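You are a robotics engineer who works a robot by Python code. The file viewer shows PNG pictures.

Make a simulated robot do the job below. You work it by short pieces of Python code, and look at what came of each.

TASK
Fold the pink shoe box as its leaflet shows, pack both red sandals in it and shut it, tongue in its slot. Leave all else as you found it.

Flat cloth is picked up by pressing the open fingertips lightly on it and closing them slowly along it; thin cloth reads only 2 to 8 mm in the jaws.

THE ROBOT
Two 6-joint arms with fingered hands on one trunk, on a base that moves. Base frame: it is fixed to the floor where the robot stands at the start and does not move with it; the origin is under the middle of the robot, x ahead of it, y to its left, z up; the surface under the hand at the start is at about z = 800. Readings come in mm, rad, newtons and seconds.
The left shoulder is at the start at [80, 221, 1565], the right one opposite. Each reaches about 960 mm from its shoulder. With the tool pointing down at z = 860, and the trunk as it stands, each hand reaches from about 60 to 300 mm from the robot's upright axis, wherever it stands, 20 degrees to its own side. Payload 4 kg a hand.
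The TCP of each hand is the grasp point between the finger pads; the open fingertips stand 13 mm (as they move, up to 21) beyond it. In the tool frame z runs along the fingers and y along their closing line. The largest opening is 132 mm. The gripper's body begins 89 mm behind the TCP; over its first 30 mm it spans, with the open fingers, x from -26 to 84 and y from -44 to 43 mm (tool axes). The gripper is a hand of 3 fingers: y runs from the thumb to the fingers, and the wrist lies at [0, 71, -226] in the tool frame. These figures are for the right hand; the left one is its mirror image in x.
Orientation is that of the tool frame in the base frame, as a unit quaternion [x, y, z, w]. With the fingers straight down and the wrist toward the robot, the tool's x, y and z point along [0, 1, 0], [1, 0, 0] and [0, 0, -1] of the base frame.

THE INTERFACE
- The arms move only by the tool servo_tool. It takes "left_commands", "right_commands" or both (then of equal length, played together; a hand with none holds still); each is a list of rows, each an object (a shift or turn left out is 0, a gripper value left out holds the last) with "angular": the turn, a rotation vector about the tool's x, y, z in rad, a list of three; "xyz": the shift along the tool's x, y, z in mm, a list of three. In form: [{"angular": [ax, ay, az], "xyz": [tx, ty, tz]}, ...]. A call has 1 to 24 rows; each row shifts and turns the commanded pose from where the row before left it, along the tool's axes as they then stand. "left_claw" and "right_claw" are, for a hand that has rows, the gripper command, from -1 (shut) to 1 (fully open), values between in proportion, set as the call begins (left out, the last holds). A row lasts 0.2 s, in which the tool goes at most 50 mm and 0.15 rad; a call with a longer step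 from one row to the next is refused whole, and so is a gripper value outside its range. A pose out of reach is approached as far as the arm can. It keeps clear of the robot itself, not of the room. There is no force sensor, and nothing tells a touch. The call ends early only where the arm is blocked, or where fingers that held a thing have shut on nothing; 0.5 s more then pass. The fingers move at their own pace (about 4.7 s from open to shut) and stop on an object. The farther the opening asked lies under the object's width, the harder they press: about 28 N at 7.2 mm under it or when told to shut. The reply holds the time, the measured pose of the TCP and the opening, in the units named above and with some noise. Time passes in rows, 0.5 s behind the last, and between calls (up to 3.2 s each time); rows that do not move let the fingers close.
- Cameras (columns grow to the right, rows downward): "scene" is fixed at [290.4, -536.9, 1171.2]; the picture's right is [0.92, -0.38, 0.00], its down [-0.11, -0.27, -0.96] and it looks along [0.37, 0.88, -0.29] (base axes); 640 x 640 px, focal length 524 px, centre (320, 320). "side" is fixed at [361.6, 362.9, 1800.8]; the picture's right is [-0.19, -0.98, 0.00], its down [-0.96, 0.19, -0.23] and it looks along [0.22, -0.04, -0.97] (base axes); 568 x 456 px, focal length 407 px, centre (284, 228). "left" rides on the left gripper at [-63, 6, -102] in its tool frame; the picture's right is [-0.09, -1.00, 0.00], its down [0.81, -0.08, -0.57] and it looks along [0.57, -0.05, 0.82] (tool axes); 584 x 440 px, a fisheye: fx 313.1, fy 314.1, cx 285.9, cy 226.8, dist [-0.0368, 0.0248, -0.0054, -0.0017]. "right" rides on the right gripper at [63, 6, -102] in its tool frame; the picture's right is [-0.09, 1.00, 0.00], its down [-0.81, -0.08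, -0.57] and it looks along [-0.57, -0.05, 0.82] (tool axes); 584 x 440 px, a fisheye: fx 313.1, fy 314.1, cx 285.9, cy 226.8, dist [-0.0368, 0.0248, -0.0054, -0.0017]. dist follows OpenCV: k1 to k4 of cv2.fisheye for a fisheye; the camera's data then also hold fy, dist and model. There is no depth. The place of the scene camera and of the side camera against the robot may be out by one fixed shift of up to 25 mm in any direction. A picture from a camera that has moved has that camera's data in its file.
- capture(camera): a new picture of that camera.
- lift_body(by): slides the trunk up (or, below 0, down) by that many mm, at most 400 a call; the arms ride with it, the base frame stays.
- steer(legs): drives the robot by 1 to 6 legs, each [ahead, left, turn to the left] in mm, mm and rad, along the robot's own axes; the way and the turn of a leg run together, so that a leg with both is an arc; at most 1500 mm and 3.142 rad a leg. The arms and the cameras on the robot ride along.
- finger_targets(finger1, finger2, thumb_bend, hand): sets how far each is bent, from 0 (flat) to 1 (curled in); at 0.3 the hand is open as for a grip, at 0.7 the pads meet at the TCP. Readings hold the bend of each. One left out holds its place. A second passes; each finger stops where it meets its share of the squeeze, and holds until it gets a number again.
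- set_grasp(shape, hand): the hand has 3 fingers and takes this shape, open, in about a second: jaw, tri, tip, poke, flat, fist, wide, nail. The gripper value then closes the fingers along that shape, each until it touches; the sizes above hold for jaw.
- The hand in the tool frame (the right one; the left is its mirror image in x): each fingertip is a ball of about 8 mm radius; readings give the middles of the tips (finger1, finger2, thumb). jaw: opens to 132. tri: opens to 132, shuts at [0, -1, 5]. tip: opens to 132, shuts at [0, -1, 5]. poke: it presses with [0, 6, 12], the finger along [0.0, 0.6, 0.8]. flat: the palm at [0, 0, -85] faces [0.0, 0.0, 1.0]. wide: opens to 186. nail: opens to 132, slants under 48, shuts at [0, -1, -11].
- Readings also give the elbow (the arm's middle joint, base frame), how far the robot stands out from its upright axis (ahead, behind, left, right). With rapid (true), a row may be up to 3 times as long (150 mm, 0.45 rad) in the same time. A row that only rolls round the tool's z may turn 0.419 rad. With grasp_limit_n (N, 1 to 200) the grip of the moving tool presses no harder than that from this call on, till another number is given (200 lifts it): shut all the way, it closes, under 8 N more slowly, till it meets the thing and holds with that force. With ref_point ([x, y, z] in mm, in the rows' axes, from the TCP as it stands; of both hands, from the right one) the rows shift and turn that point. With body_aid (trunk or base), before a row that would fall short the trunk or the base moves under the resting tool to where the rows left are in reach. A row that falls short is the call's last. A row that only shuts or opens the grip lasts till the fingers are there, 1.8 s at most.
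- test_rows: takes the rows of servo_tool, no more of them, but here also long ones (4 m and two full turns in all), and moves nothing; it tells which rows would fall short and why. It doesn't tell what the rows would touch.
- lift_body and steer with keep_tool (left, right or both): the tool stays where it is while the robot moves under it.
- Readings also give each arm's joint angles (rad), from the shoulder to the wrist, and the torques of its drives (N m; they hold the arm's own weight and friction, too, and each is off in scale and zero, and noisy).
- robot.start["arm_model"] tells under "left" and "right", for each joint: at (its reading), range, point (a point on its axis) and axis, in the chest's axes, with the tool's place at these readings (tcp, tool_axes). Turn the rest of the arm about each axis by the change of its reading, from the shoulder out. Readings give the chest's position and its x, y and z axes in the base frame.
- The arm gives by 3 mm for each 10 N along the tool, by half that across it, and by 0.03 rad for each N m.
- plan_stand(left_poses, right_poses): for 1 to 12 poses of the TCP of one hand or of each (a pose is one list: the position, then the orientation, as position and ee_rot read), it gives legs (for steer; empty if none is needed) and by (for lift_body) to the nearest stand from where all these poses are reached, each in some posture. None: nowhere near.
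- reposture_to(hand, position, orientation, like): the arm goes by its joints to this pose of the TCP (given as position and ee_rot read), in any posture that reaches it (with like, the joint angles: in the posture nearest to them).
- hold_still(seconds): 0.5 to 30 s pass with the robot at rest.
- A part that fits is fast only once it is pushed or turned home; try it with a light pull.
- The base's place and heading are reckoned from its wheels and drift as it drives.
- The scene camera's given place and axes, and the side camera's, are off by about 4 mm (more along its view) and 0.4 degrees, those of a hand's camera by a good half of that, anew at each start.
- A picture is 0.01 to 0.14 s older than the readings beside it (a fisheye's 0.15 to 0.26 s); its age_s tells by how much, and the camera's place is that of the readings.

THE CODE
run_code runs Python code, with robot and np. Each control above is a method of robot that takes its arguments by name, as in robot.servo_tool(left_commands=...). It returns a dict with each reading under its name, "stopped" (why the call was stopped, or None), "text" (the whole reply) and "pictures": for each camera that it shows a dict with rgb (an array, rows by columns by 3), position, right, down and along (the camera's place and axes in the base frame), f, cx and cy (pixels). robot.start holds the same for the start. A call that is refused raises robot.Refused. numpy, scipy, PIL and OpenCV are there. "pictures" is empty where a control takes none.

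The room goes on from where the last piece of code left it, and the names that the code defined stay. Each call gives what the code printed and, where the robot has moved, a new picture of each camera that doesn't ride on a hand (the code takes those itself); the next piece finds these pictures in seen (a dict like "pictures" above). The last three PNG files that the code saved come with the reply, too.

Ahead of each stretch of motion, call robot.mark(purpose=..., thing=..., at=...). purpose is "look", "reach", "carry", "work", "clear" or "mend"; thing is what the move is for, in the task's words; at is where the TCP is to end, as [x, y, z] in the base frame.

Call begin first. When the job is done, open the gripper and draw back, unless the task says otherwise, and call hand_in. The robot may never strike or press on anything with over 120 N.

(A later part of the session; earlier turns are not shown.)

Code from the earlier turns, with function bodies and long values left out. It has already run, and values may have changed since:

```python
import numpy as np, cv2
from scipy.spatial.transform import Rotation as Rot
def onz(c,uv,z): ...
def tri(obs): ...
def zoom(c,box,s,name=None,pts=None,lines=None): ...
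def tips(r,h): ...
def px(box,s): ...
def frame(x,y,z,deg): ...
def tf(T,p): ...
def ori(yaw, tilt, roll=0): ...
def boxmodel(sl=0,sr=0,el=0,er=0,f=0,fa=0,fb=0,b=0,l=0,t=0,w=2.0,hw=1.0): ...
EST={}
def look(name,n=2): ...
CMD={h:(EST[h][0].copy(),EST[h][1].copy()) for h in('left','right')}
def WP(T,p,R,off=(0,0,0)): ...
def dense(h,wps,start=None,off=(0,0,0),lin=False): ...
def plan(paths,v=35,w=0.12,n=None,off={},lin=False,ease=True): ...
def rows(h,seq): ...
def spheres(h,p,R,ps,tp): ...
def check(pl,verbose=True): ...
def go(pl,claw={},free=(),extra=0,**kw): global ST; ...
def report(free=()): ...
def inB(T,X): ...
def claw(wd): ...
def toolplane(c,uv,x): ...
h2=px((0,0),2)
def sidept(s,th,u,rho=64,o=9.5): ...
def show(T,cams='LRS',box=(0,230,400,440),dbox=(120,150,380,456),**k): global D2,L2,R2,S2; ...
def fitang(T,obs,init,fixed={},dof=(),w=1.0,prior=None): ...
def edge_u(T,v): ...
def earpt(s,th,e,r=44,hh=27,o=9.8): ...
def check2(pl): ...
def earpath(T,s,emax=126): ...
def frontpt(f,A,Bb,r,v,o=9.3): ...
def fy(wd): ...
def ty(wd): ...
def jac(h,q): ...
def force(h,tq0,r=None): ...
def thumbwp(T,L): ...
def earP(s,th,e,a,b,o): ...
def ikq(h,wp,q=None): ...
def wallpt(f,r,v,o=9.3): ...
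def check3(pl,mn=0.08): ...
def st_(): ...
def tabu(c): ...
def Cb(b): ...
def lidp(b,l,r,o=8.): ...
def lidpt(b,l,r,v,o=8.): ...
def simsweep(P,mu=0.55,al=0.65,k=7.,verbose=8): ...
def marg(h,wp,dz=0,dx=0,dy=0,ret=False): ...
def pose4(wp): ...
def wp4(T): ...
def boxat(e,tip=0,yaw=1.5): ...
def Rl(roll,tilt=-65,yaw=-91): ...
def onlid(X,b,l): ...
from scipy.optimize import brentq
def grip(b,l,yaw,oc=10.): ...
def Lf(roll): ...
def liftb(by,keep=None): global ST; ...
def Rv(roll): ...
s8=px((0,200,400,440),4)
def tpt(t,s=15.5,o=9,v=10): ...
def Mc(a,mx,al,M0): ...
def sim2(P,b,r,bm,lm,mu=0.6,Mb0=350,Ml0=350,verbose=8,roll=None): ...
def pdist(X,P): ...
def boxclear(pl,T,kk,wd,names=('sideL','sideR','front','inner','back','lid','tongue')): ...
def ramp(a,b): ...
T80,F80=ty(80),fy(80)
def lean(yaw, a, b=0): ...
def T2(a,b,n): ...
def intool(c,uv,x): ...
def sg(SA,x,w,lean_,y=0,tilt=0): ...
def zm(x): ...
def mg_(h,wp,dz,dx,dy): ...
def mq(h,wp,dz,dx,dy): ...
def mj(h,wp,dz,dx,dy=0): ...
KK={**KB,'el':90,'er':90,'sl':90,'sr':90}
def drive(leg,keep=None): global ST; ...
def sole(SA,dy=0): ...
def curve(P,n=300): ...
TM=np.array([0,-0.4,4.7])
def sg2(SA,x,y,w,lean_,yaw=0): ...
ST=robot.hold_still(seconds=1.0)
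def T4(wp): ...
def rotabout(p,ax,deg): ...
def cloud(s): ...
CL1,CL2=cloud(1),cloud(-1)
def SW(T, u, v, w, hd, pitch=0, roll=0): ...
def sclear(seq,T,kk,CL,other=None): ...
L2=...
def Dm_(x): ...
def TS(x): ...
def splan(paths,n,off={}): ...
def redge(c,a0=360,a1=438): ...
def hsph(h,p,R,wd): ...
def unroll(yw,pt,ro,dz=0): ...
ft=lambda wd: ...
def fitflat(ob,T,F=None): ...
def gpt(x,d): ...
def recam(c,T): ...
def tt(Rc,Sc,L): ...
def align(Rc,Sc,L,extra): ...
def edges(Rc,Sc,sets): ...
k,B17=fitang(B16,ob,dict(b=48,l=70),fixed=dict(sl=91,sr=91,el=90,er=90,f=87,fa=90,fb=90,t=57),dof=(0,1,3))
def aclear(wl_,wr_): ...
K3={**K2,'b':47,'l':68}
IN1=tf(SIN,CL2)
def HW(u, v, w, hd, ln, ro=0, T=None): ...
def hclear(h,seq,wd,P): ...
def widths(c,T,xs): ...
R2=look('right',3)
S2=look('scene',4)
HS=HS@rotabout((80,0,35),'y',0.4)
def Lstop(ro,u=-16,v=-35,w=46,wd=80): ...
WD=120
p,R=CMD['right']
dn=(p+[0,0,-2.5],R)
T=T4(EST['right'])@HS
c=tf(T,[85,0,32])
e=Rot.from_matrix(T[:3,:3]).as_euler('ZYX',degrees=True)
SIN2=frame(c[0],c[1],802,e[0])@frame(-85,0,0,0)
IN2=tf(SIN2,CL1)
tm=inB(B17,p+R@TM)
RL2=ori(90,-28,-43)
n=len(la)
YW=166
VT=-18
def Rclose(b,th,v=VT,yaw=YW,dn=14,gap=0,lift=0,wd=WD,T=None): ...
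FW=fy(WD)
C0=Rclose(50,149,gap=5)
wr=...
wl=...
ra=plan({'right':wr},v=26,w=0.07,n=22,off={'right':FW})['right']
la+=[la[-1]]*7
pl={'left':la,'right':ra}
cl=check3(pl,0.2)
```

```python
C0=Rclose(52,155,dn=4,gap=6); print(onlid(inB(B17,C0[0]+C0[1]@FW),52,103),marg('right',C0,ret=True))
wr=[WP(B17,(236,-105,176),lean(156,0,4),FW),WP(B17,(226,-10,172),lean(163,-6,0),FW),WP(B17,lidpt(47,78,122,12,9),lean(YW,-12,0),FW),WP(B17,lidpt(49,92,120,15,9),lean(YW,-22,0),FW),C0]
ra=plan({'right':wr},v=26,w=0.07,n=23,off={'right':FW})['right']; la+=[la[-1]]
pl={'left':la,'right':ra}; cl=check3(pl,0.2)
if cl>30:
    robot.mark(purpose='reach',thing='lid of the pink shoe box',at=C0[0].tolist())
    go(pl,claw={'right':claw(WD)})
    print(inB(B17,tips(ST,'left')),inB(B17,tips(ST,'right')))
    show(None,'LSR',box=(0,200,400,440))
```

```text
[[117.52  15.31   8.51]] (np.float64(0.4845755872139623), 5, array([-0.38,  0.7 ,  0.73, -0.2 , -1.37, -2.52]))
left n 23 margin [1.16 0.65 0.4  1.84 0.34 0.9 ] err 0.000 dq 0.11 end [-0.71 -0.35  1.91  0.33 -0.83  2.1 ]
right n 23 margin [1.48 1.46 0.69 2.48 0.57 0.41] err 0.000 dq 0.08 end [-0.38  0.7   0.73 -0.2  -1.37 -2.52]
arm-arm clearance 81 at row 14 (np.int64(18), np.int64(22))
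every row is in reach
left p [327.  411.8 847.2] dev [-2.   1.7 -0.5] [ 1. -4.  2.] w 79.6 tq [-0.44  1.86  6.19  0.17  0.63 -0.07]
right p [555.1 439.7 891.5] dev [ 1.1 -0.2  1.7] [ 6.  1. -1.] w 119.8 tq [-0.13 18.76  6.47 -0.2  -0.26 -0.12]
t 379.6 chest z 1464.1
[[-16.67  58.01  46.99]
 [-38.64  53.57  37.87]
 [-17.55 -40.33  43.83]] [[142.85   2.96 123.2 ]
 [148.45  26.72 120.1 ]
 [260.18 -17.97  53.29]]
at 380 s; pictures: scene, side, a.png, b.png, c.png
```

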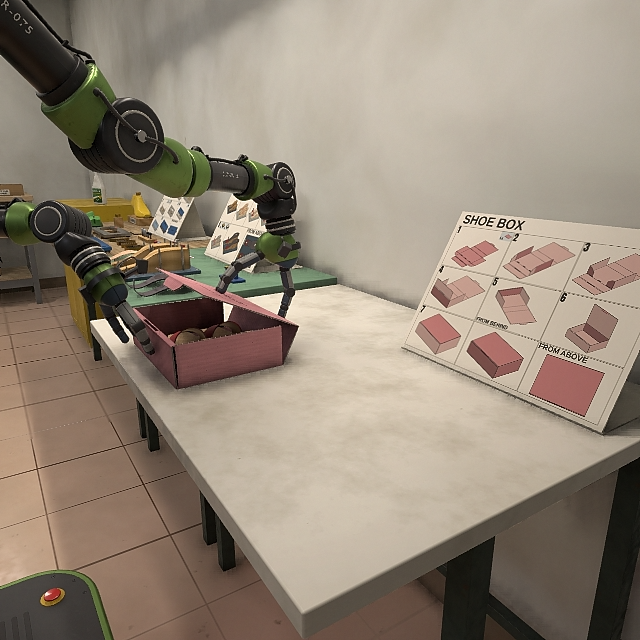

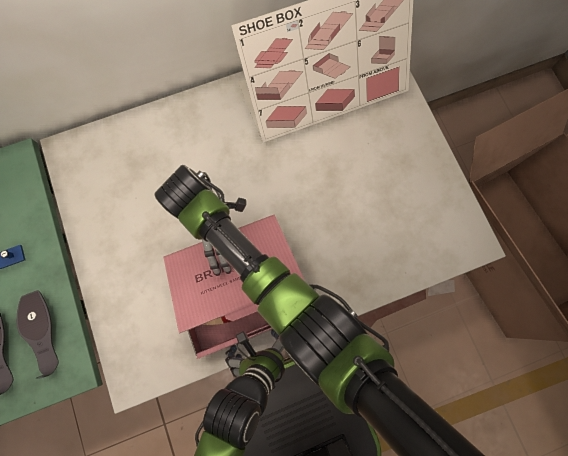

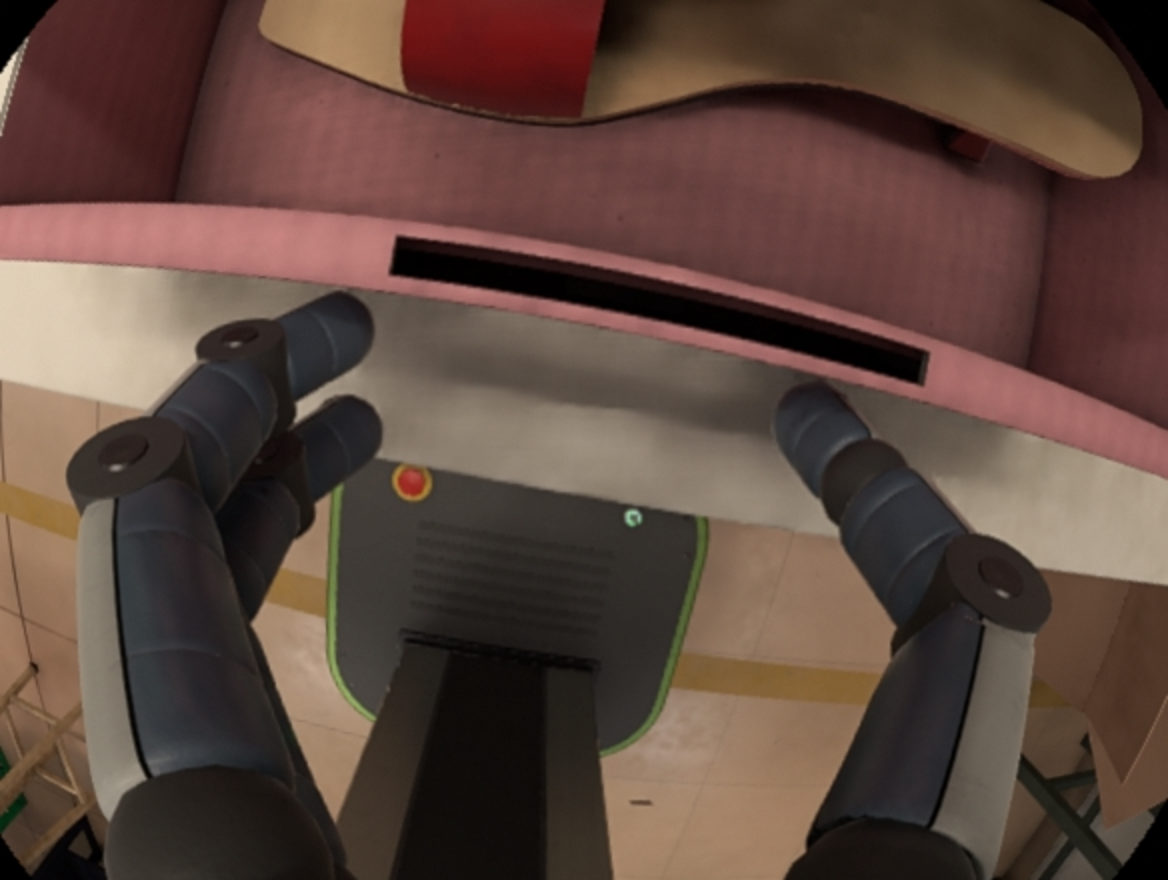

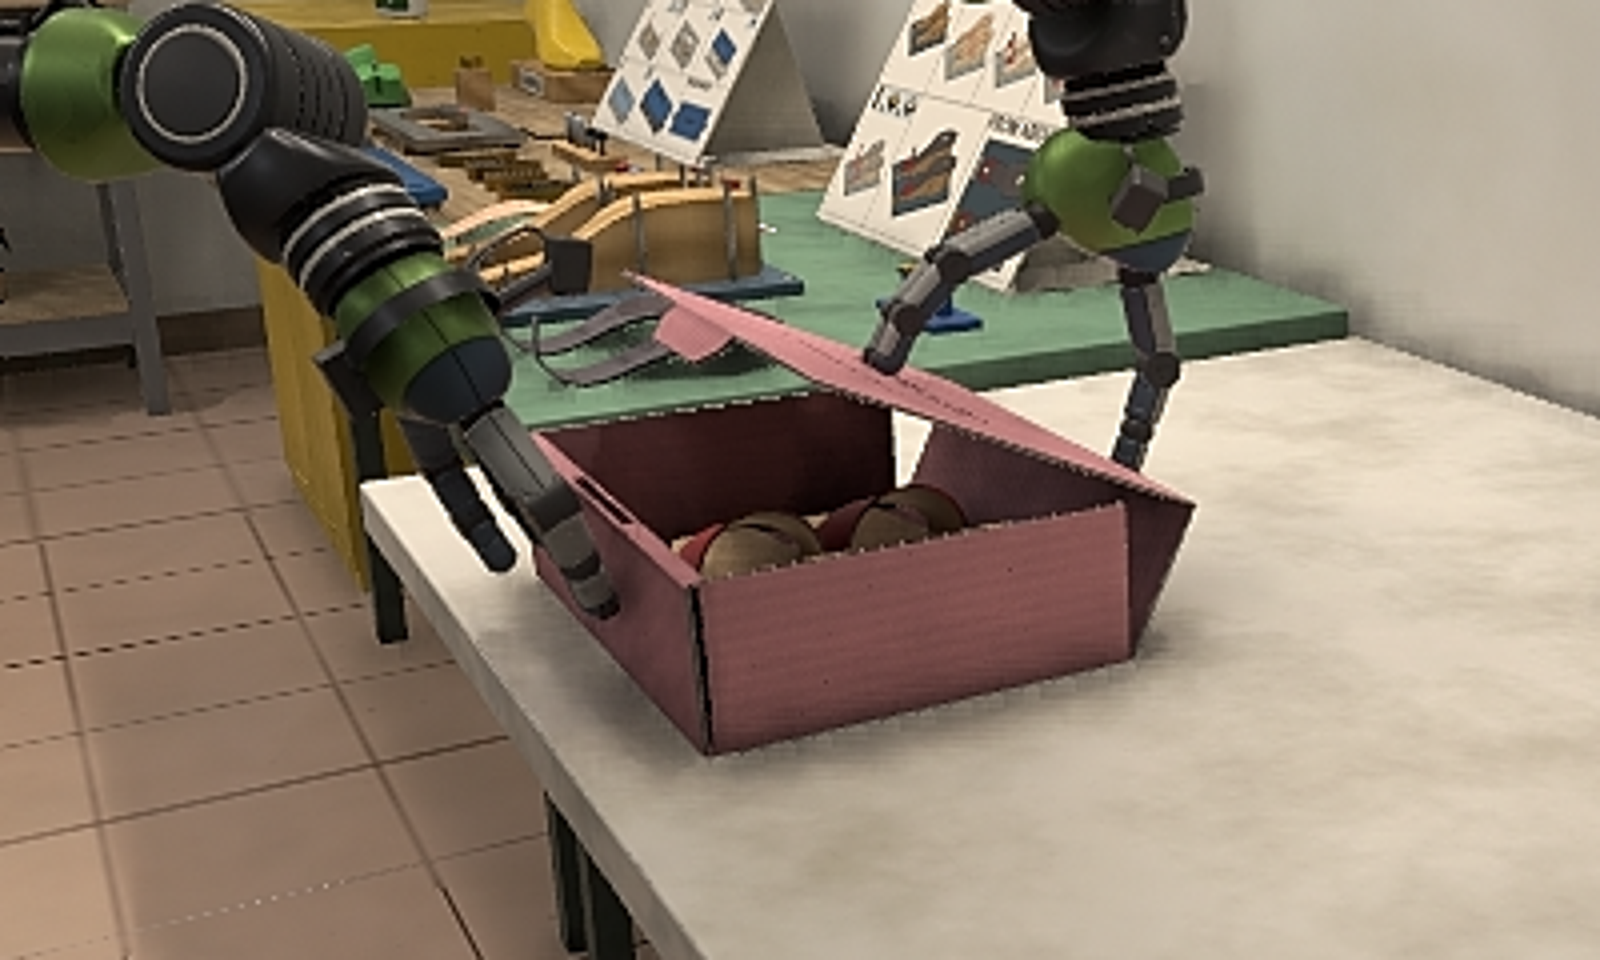

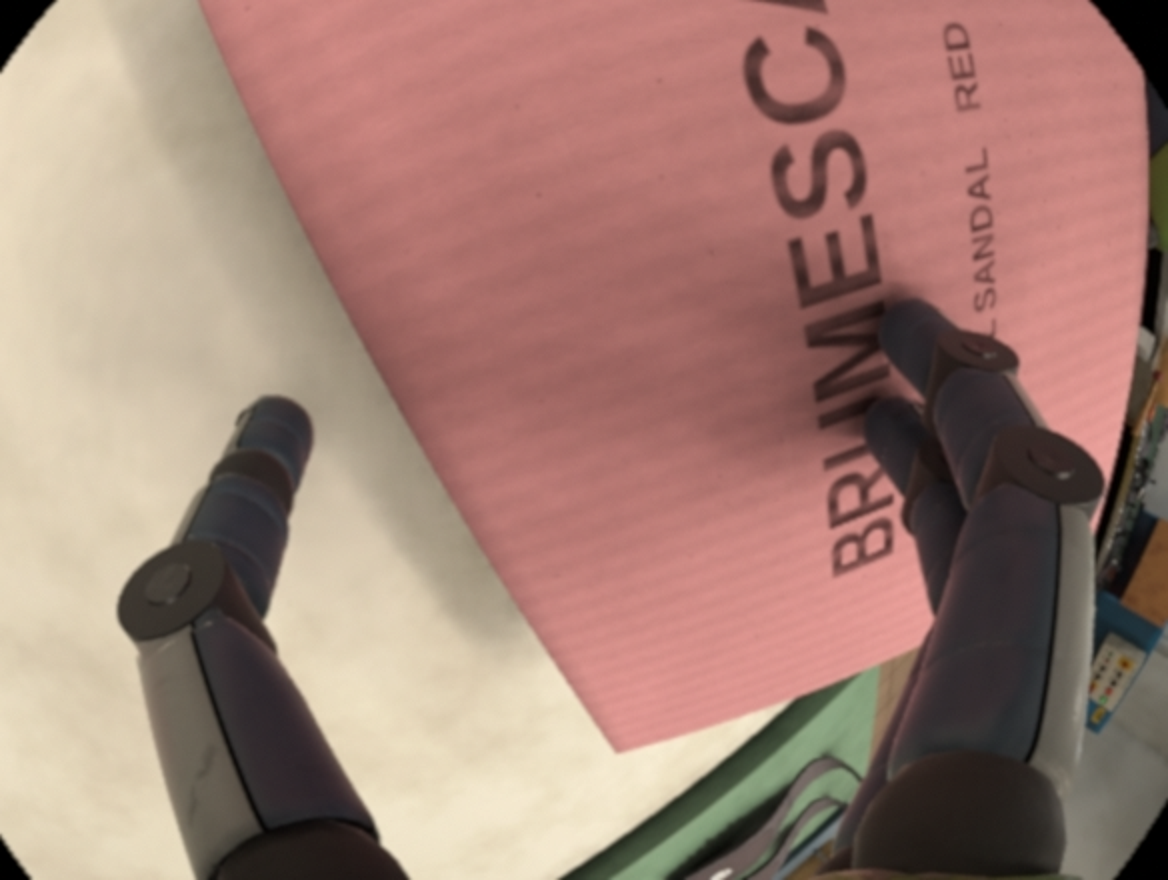

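```python
FX=dict(sl=91,sr=91,el=90,er=90,f=87,fa=90,fb=90)
ob=[(S2,'back',3,s8(1196,505)),(S2,'lid',2,s8(622,270)),(S2,'tongue',3,s8(657,338)),(S2,'tongue',4,s8(697,362)),(R2,'back',2,h2(618,753)),(R2,'lid',3,h2(1143,70))]
k,_=fitang(B17,ob,dict(b=60,l=95,t=57),fixed=FX)
M=boxmodel(w=1,**k); print(M['tongue'].round(1))
for z in(877,878):
  print([inB(B17,onz(L2,h2(*uv),z)).round(1) for uv in((398,235),(390,274),(930,352),(924,386),(640,257),(630,334))])
print([inB(B17,onz(R2,h2(*uv),800+Cb(k['b'])[1]+1)).round(1) for uv in((200,0),(340,300),(480,545),(618,753))],Cb(k['b']))
zoom(S2,(120,255,220,355),12,'a.png',None,[tf(B17,np.vstack([M[n],M[n][:1]])) for n in('tongue','slotT')])
```

```text
{'b': 64.6, 'l': 89.7, 't': 73.7, 'sl': 91.0, 'sr': 91.0, 'el': 90.0, 'er': 90.0, 'f': 87.0, 'fa': 90.0, 'fb': 90.0} [352.85 407.44 800.     9.53] res [  -0.8   -0.6   -0.6   -1.4    0.2   -0.9    0.6   -0.3    2.     0.2  -45.6 -155.1]
[[ 52.6 -40.7 157.7]
 [ 52.6  40.7 157.7]
 [ 46.9  40.7 151.4]
 [ 39.2  31.  142.8]
 [ 39.2 -31.  142.8]
 [ 46.9 -40.7 151.4]]
[array([ 0.3, 40.5, 77. ]), array([-5.3, 40.6, 77. ]), array([  1. , -42.7,  77. ]), array([ -4.6, -42.9,  77. ]), array([ 3.1,  6.6, 77. ]), array([-7.8,  5.9, 77. ])]
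[array([ 0.3, 40.2, 78. ]), array([-5.3, 40.3, 78. ]), array([  0.9, -42. ,  78. ]), array([ -4.6, -42.2,  78. ]), array([ 3. ,  6.7, 78. ]), array([-7.8,  6. , 78. ])]
[array([ 235.2, -106.2,   72. ]), array([235.1, -42. ,  72. ]), array([234.6,  22.1,  72. ]), array([233.5, 132.8,  72. ])] [232.28  70.99]
at 380 s; pictures: a.png
```

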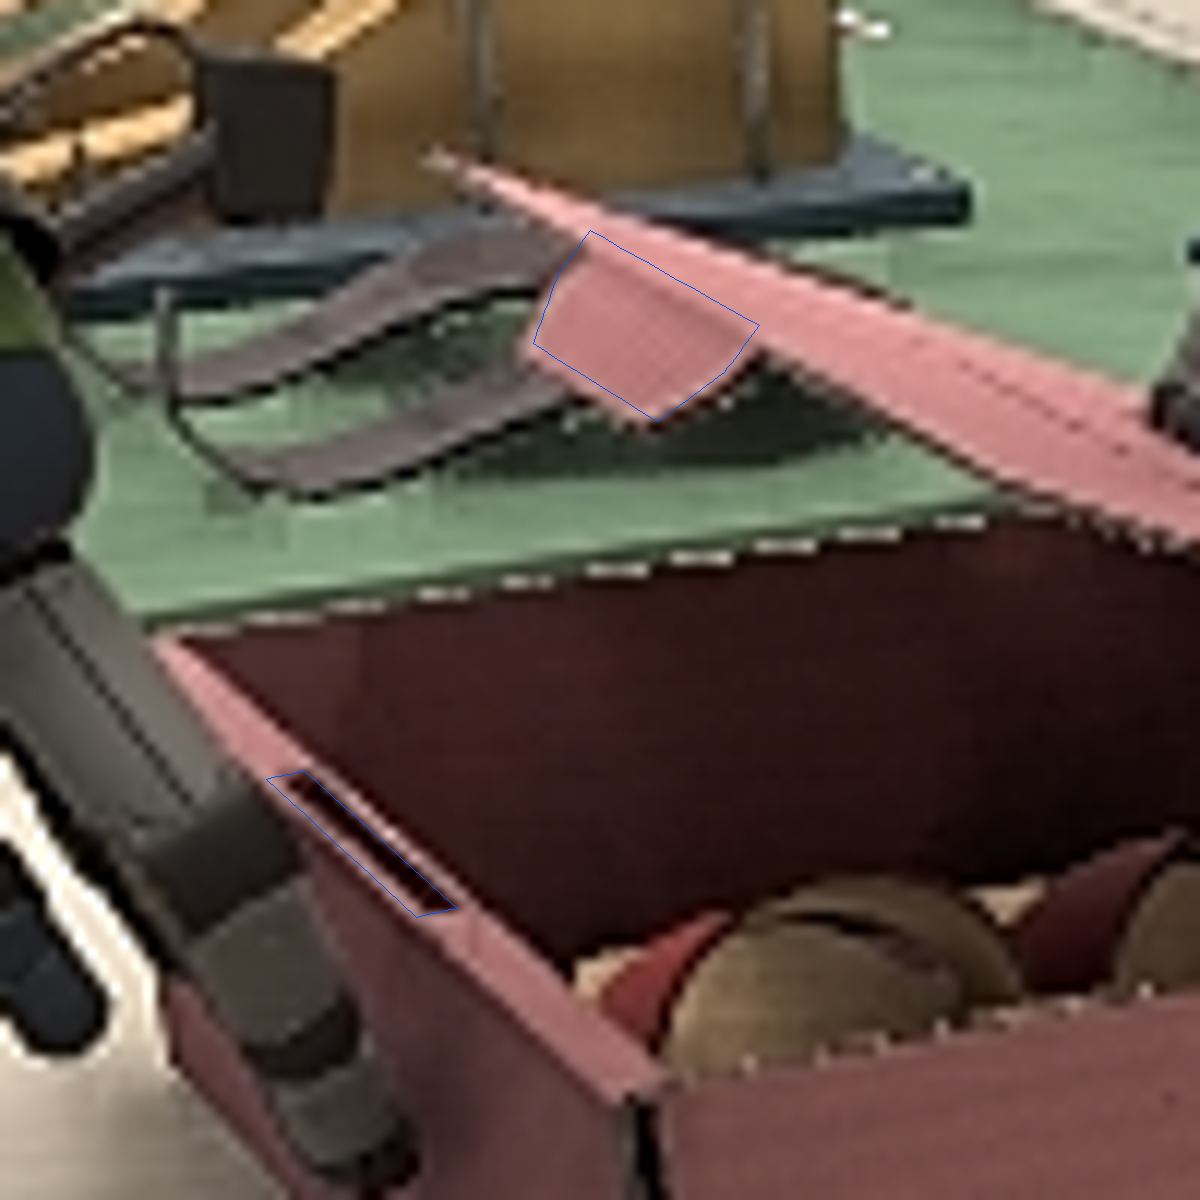

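```python
ra=splan({'right':[Rclose(64,157,dn=8,gap=3),Rclose(72,163.5,dn=12),Rclose(82,172,dn=14)]},12,off={'right':ty(WD)})['right']
la=plan({'left':[Lstop(-22,u=-14.2,v=-42,w=44)]},n=3)['left']; la+=[la[-1]]*9
pl={'left':la,'right':ra}; cl=check3(pl,0.2)
def look3():
    global L2,S2,R2
    L2=look('left',3); zoom(L2,(120,0,540,260),3,'a.png'); S2=look('scene',4); zoom(S2,(100,250,320,400),7,'b.png'); R2=look('right'); zoom(R2,(0,0,584,440),2,'c.png')
    print(inB(B17,tips(ST,'left')).round(1),inB(B17,tips(ST,'right')).round(1))
pL3=px((120,0,540,260),3); pS7=px((100,250,320,400),7)
if cl>20:
    robot.mark(purpose='work',thing='lid of the pink shoe box',at=ra[-1][0].tolist())
    go(pl); look3()
```

```text
left n 12 margin [1.16 0.8  0.66 2.53 1.17 0.9 ] err 0.000 dq 0.03 end [-0.71 -0.35  1.91  0.34 -0.84  2.1 ]
right n 12 margin [1.42 1.47 0.7  2.56 0.54 0.48] err 0.000 dq 0.09 end [-0.45  0.37  1.3  -0.3  -1.42 -2.45]
arm-arm clearance 51 at row 11 (np.int64(2), np.int64(20))
every row is in reach
left p [330.6 411.1 848.3] dev [-0.7  0.6  0.6] [ 1. -4.  2.] w 79.7 tq [-0.48  2.44  6.16  0.09  0.84 -0.13]
right p [506.3 431.6 888. ] dev [ 0.4 -0.2  0.5] [ 0.  6. -3.] w 120.5 tq [-0.59 13.92  6.78 -0.12 -0.12 -0.08]
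t 382.1 chest z 1464.2
[[-13.2  56.7  48.1]
 [-35.2  52.3  39. ]
 [-14.1 -41.6  44.9]] [[ 88.1   3.3 105.8]
 [ 94.3  27.  103.9]
 [218.8 -18.6  62.3]]
at 382 s; pictures: scene, side, a.png, b.png, c.png
```

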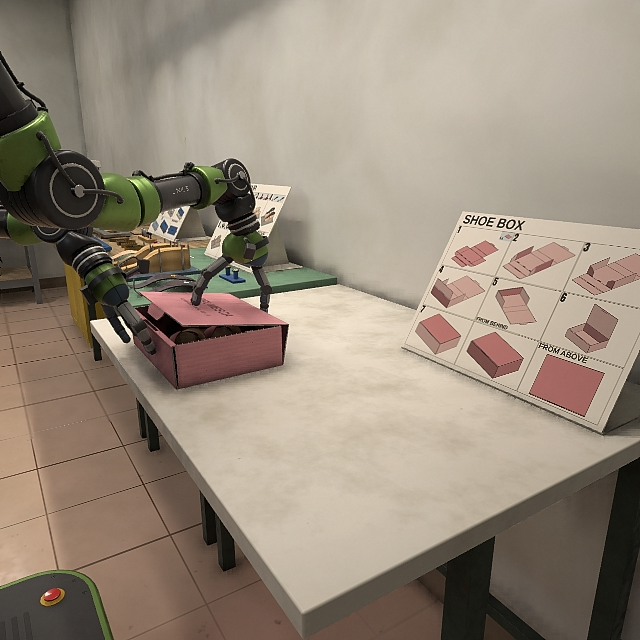

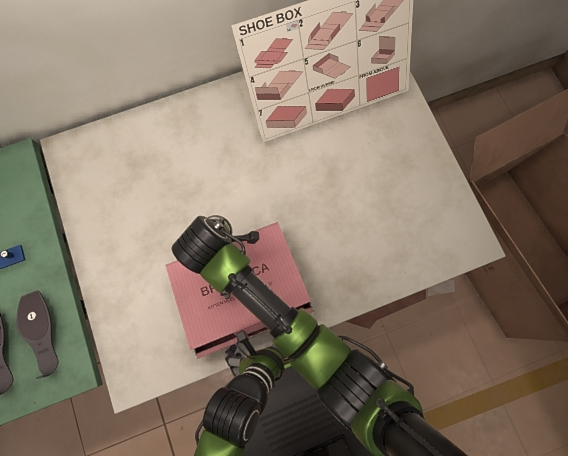

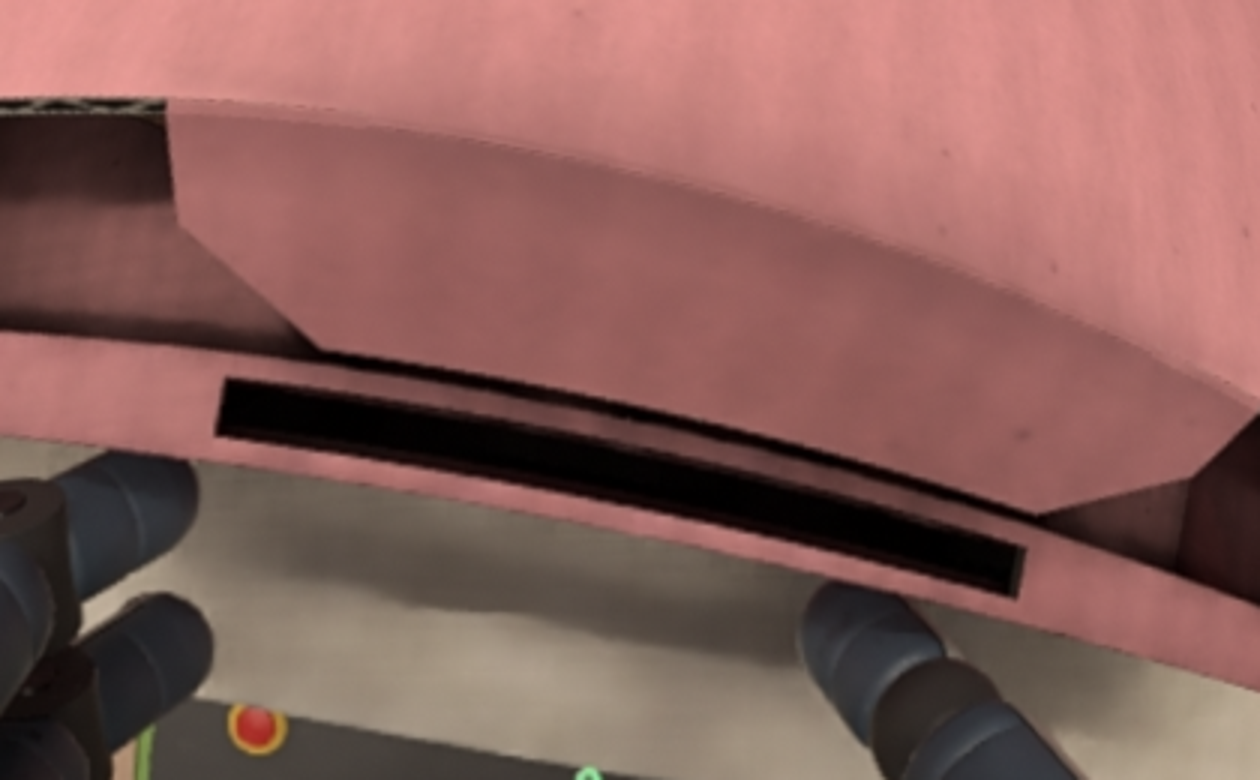

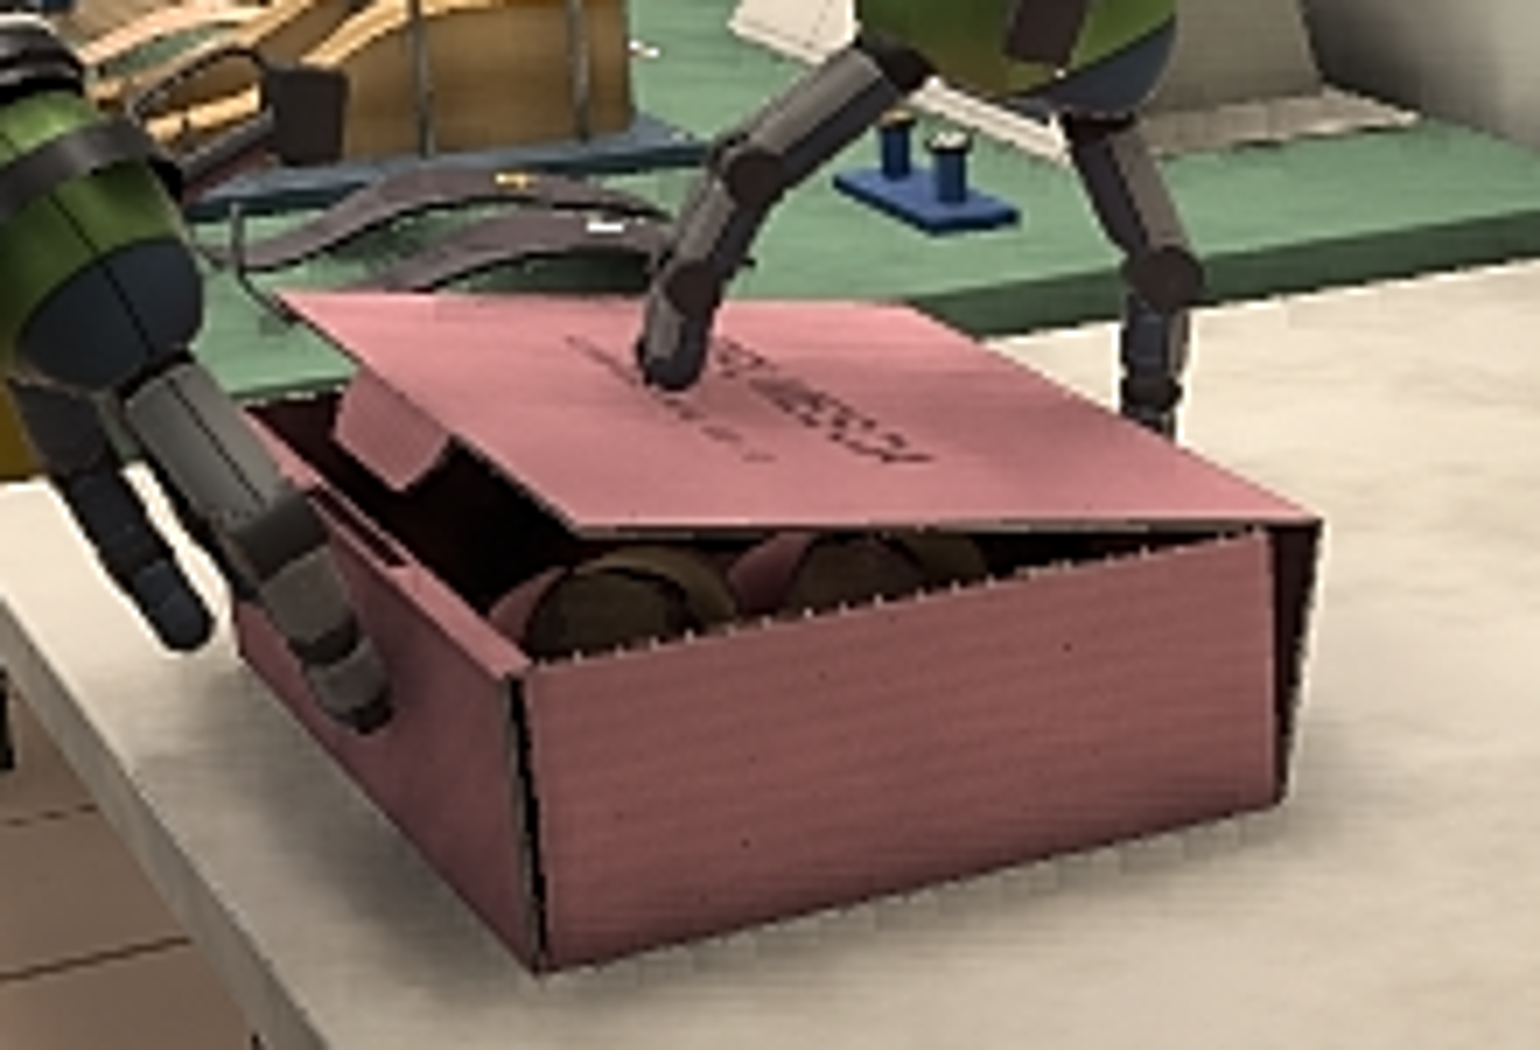

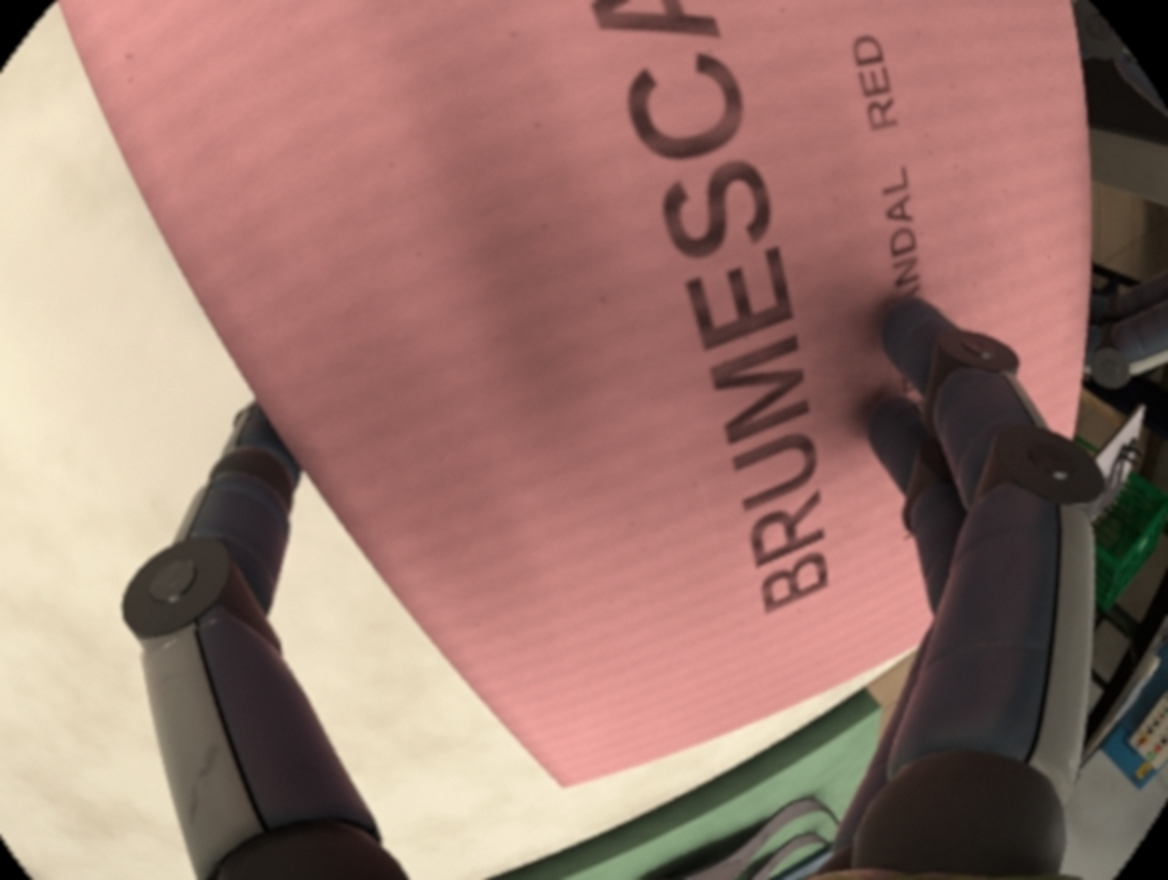

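```python
def pair(c,a,b,wd):
    z=brentq(lambda z:np.linalg.norm(onz(c,a,z)-onz(c,b,z))-wd,850,940); return inB(B17,onz(c,a,z)).round(1),inB(B17,onz(c,b,z)).round(1)
print('cam',inB(B17,L2['position']))
print('slot',[inB(B17,onz(L2,pL3(*uv),877)).round(1) for uv in((227,378),(216,435),(1027,548),(1018,600))])
for n,a,b in(('tipL',(316,349),(334,440)),('tipR',(1038,515),(400,492)),('shR',(1193,477),(436,463)),('rootR',(1262,408),(450,434))):
    X,r=tri([(L2,pL3(*a)),(S2,pS7(*b))]); print(n,inB(B17,X).round(1),np.round(r,1),inB(B17,onz(L2,pL3(*a),X[2])).round(1))
print('tip',pair(L2,pL3(316,349),pL3(1038,515),62),'shoulder',pair(L2,pL3(178,222),pL3(1193,477),81.4),'root',pair(L2,pL3(165,100),pL3(1262,405),81.4))
ob=[(S2,'back',3,pS7(1322,521)),(S2,'lid',2,pS7(275,296)),(S2,'lid',3,pS7(578,530)),(S2,'back',2,pS7(908,308))]
k,_=fitang(B17,ob,dict(b=80,l=90),fixed={**FX,'t':70}); print(boxmodel(w=1,**k)['tongue'].round(1))
```

```text
cam [ -4.12  16.38 164.67]
slot [array([ 0.8, 40.3, 77. ]), array([-4.7, 40.4, 77. ]), array([  1.6, -43.9,  77. ]), array([ -4.1, -44.2,  77. ])]
tipL [ 3.  29.7 91.5] [0.3 0.3] [ 3.3 29.7 91.5]
tipR [  3.1 -33.1  93.1] [0.7 0.7] [  3.7 -33.3  93.1]
shR [ 10.  -43.2 102.3] [0.6 0.6] [ 10.6 -43.4 102.3]
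rootR [ 15.2 -42.7 109.6] [1.6 1.6] [ 16.9 -43.6 109.6]
tip (array([ 3. , 29.2, 93.9]), array([  3.6, -32.8,  93.9])) shoulder (array([  9.7,  39. , 103.3]), array([ 10.3, -42.4, 103.3])) root (array([ 16.1,  39.1, 110.8]), array([ 16.7, -42.3, 110.8]))
{'b': 79.8, 'l': 91.5, 'sl': 91.0, 'sr': 91.0, 'el': 90.0, 'er': 90.0, 'f': 87.0, 'fa': 90.0, 'fb': 90.0, 't': 70.0} [352.85 407.44 800.     9.53] res [ 0.1 -0.3 -0.3 -0.2  0.2  0.2 -0.2 -0.2]
[[ 15.6 -40.7 107.8]
 [ 15.6  40.7 107.8]
 [ 11.5  40.7 100.3]
 [  6.   31.   90.2]
 [  6.  -31.   90.2]
 [ 11.5 -40.7 100.3]]
at 382 s; pictures: none, as the robot has not moved
```

```python
ra=splan({'right':[Rclose(85,173.2),Rclose(86.3,175.6)]},5,off={'right':ty(WD)})['right']
robot.mark(purpose='work',thing='tongue of the lid',at=ra[-1][0].tolist())
go({'right':ra}); look3()
```

```text
left p [330.6 411.2 848.3] dev [-0.7  0.7  0.6] [ 1. -4.  2.] w 79.7 tq [-0.68  2.66  6.27  0.    0.84 -0.18]
right p [500.7 429.7 887.1] dev [ 1.  -1.1  2.4] [ 0.  6. -1.] w 119.0 tq [ 0.39 12.51  7.46  0.   -0.11 -0.01]
t 383.3 chest z 1464.2
[[-13.2  56.8  48.1]
 [-35.2  52.4  39. ]
 [-14.1 -41.5  44.9]] [[ 81.2   2.2 100.6]
 [ 87.5  26.   99.1]
 [212.8 -19.7  66. ]]
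at 383 s; pictures: scene, side, a.png, b.png, c.png
```

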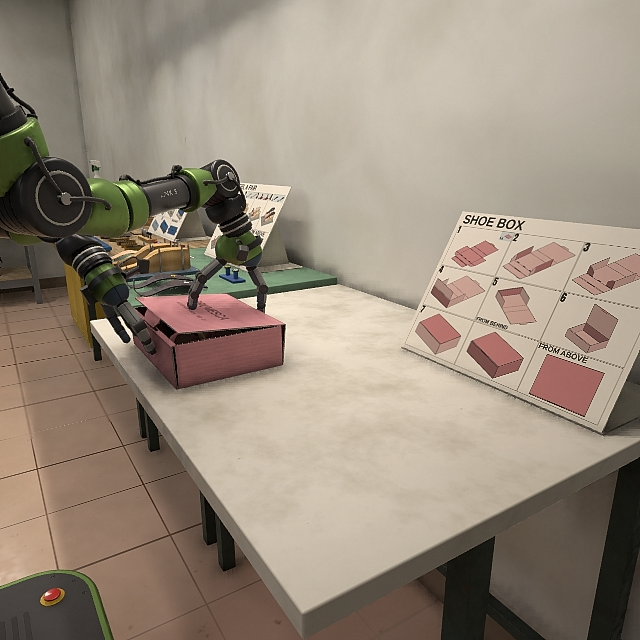

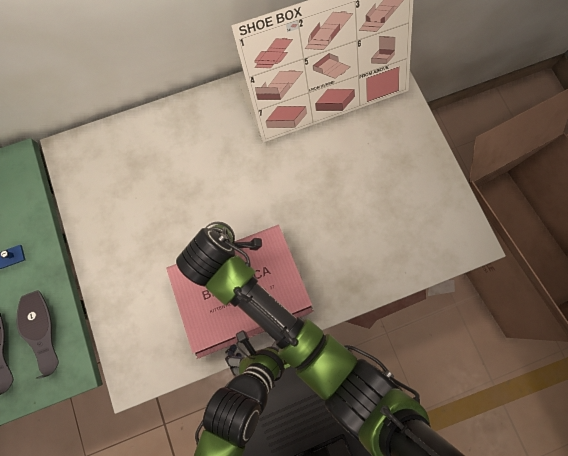

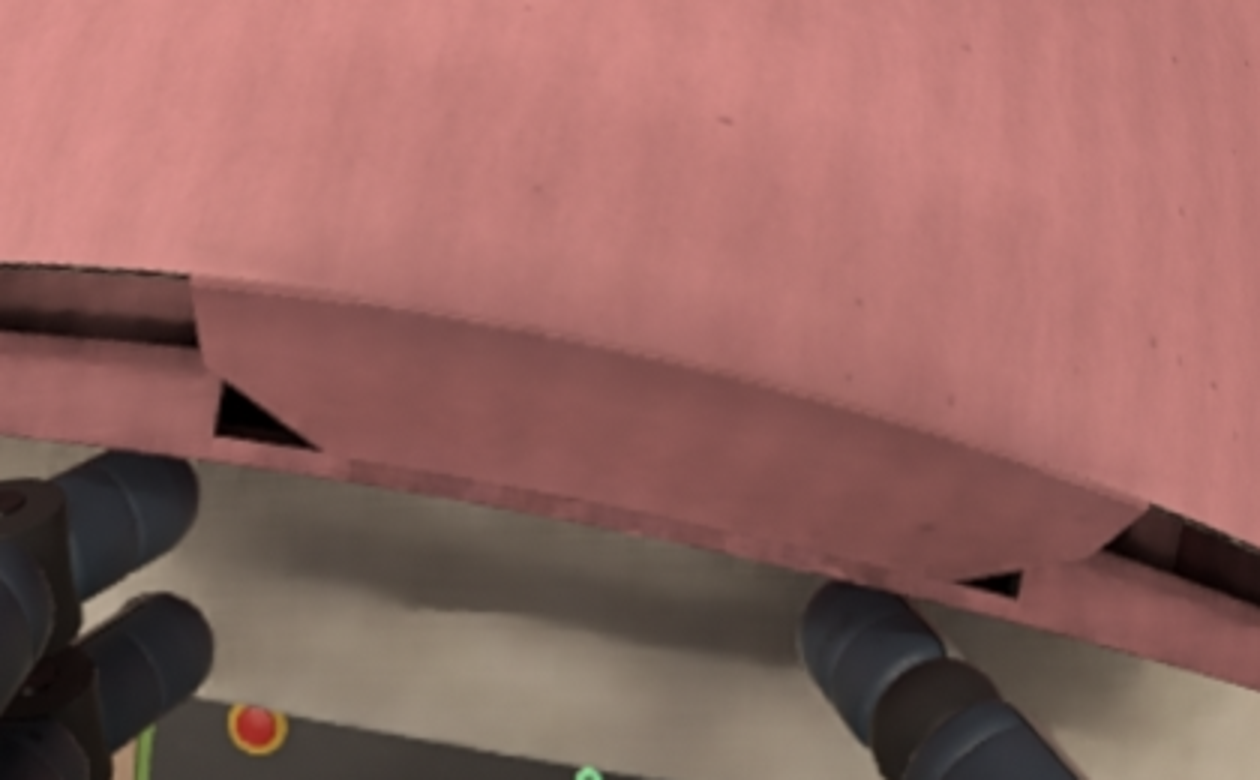

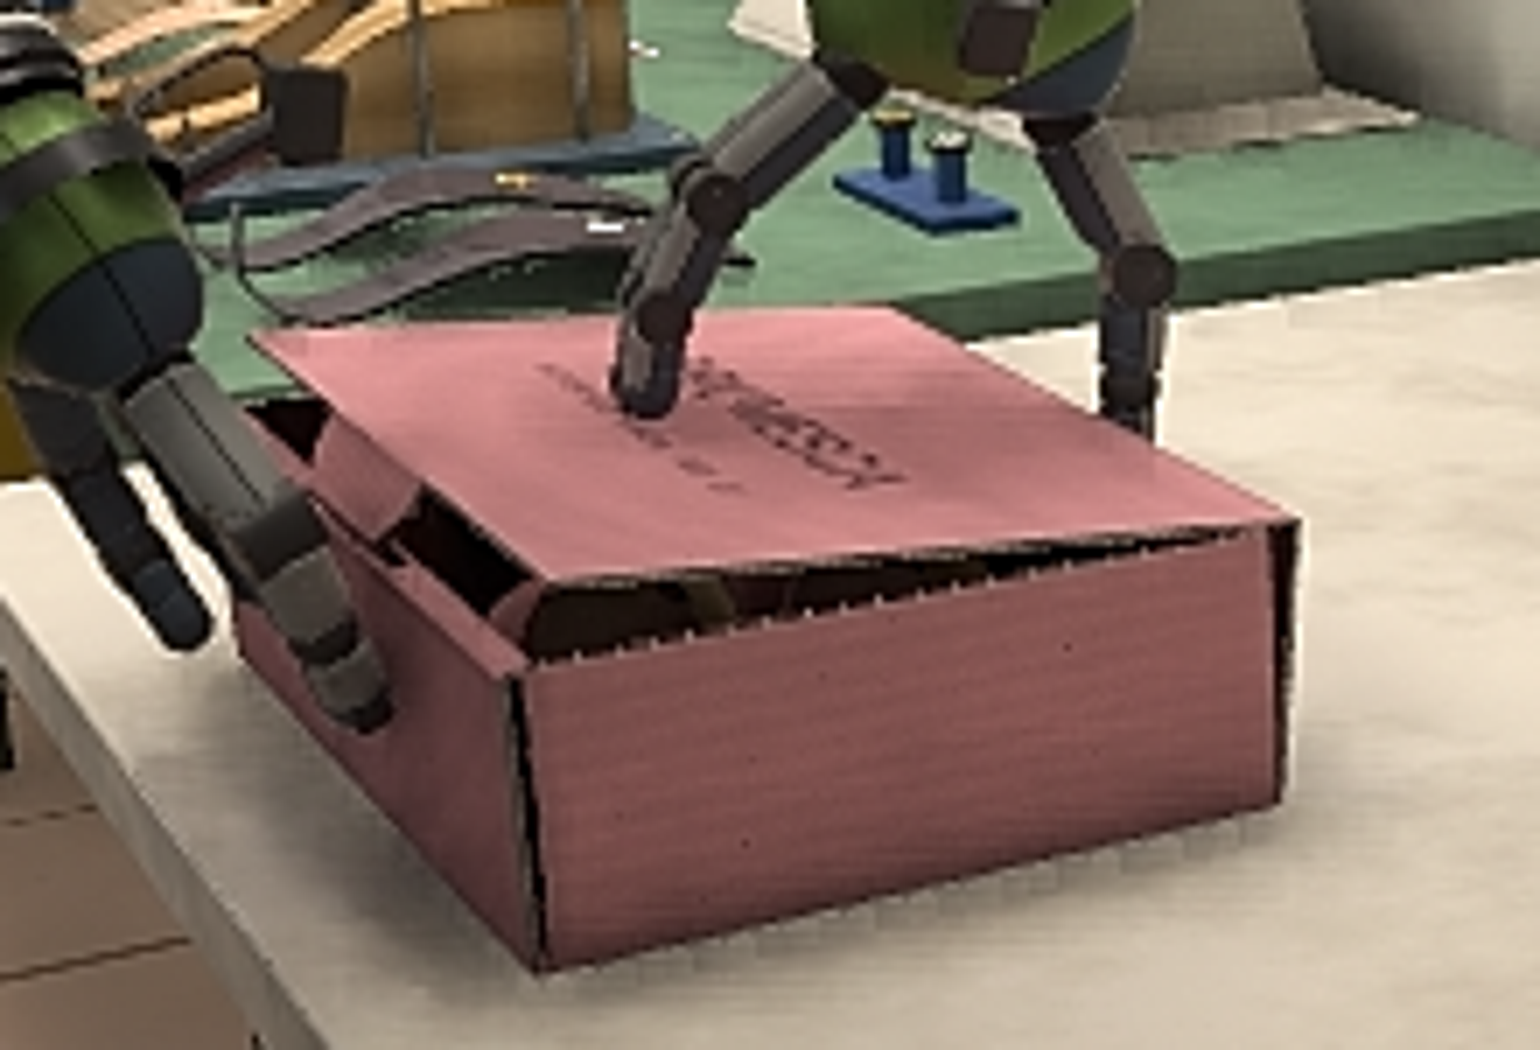

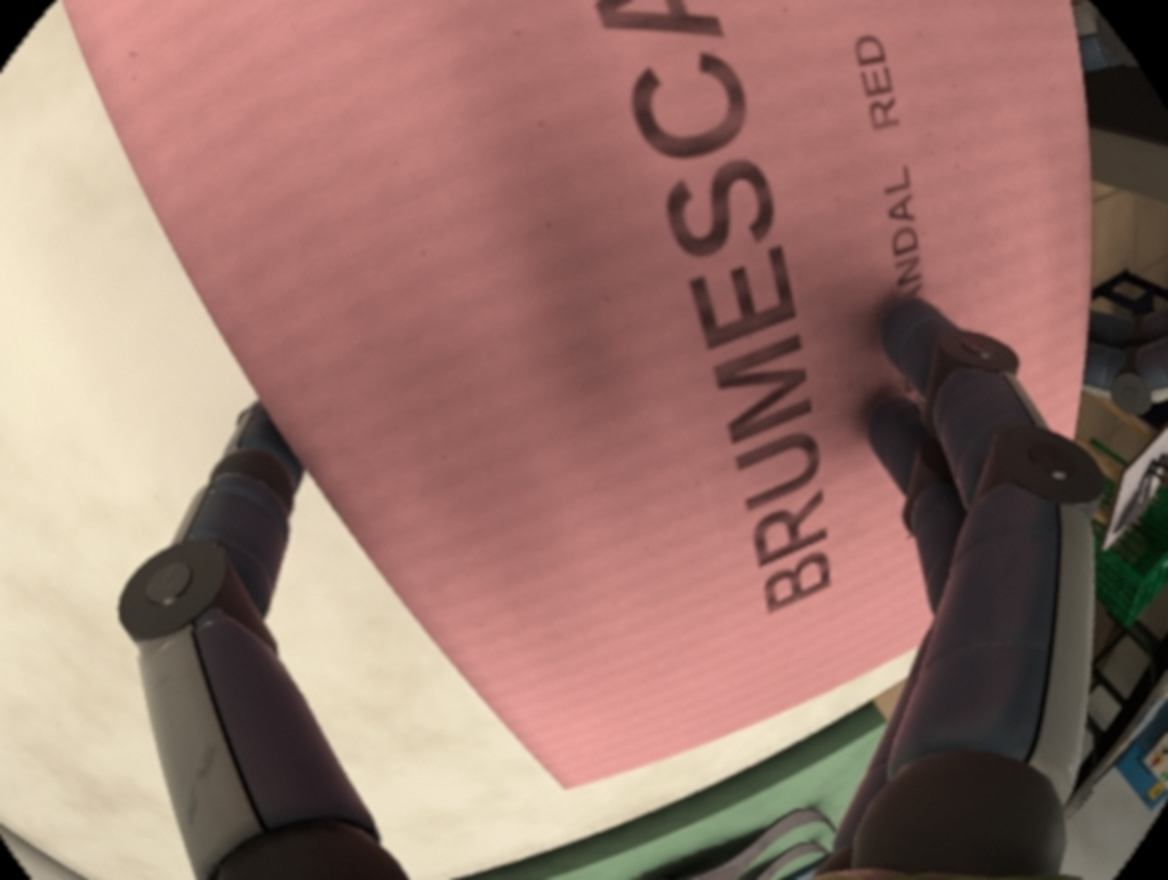

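```python
print('shoulder',pair(L2,pL3(204,368),pL3(1095,560),81.4),'root',pair(L2,pL3(190,275),pL3(1152,503),81.4))
ra=splan({'right':[Rclose(84.8,176.0)]},3,off={'right':ty(WD)})['right']
robot.mark(purpose='work',thing='tongue of the lid',at=ra[-1][0].tolist())
go({'right':ra}); look3()
```

```text
shoulder (array([ 0.6, 38.7, 91. ]), array([  1.7, -42.7,  91. ])) root (array([ 6.9, 39. , 98.3]), array([  7.7, -42.4,  98.3]))
left p [330.6 411.1 848.3] dev [-0.7  0.6  0.6] [ 1. -6.  3.] w 79.7 tq [-0.55  2.33  6.39  0.1   0.81 -0.16]
right p [501.4 430.8 885. ] dev [-0.3 -0.3  0.9] [-4.  4.  1.] w 119.8 tq [ 0.46 13.19  6.7  -0.23  0.04  0.12]
t 384.1 chest z 1464.2
[[-13.3  56.7  48.1]
 [-35.3  52.2  38.9]
 [-14.  -41.6  45. ]] [[ 82.    3.1  98. ]
 [ 87.4  26.5  95.9]
 [213.9 -18.7  64.4]]
at 384 s; pictures: scene, side, a.png, b.png, c.png
```

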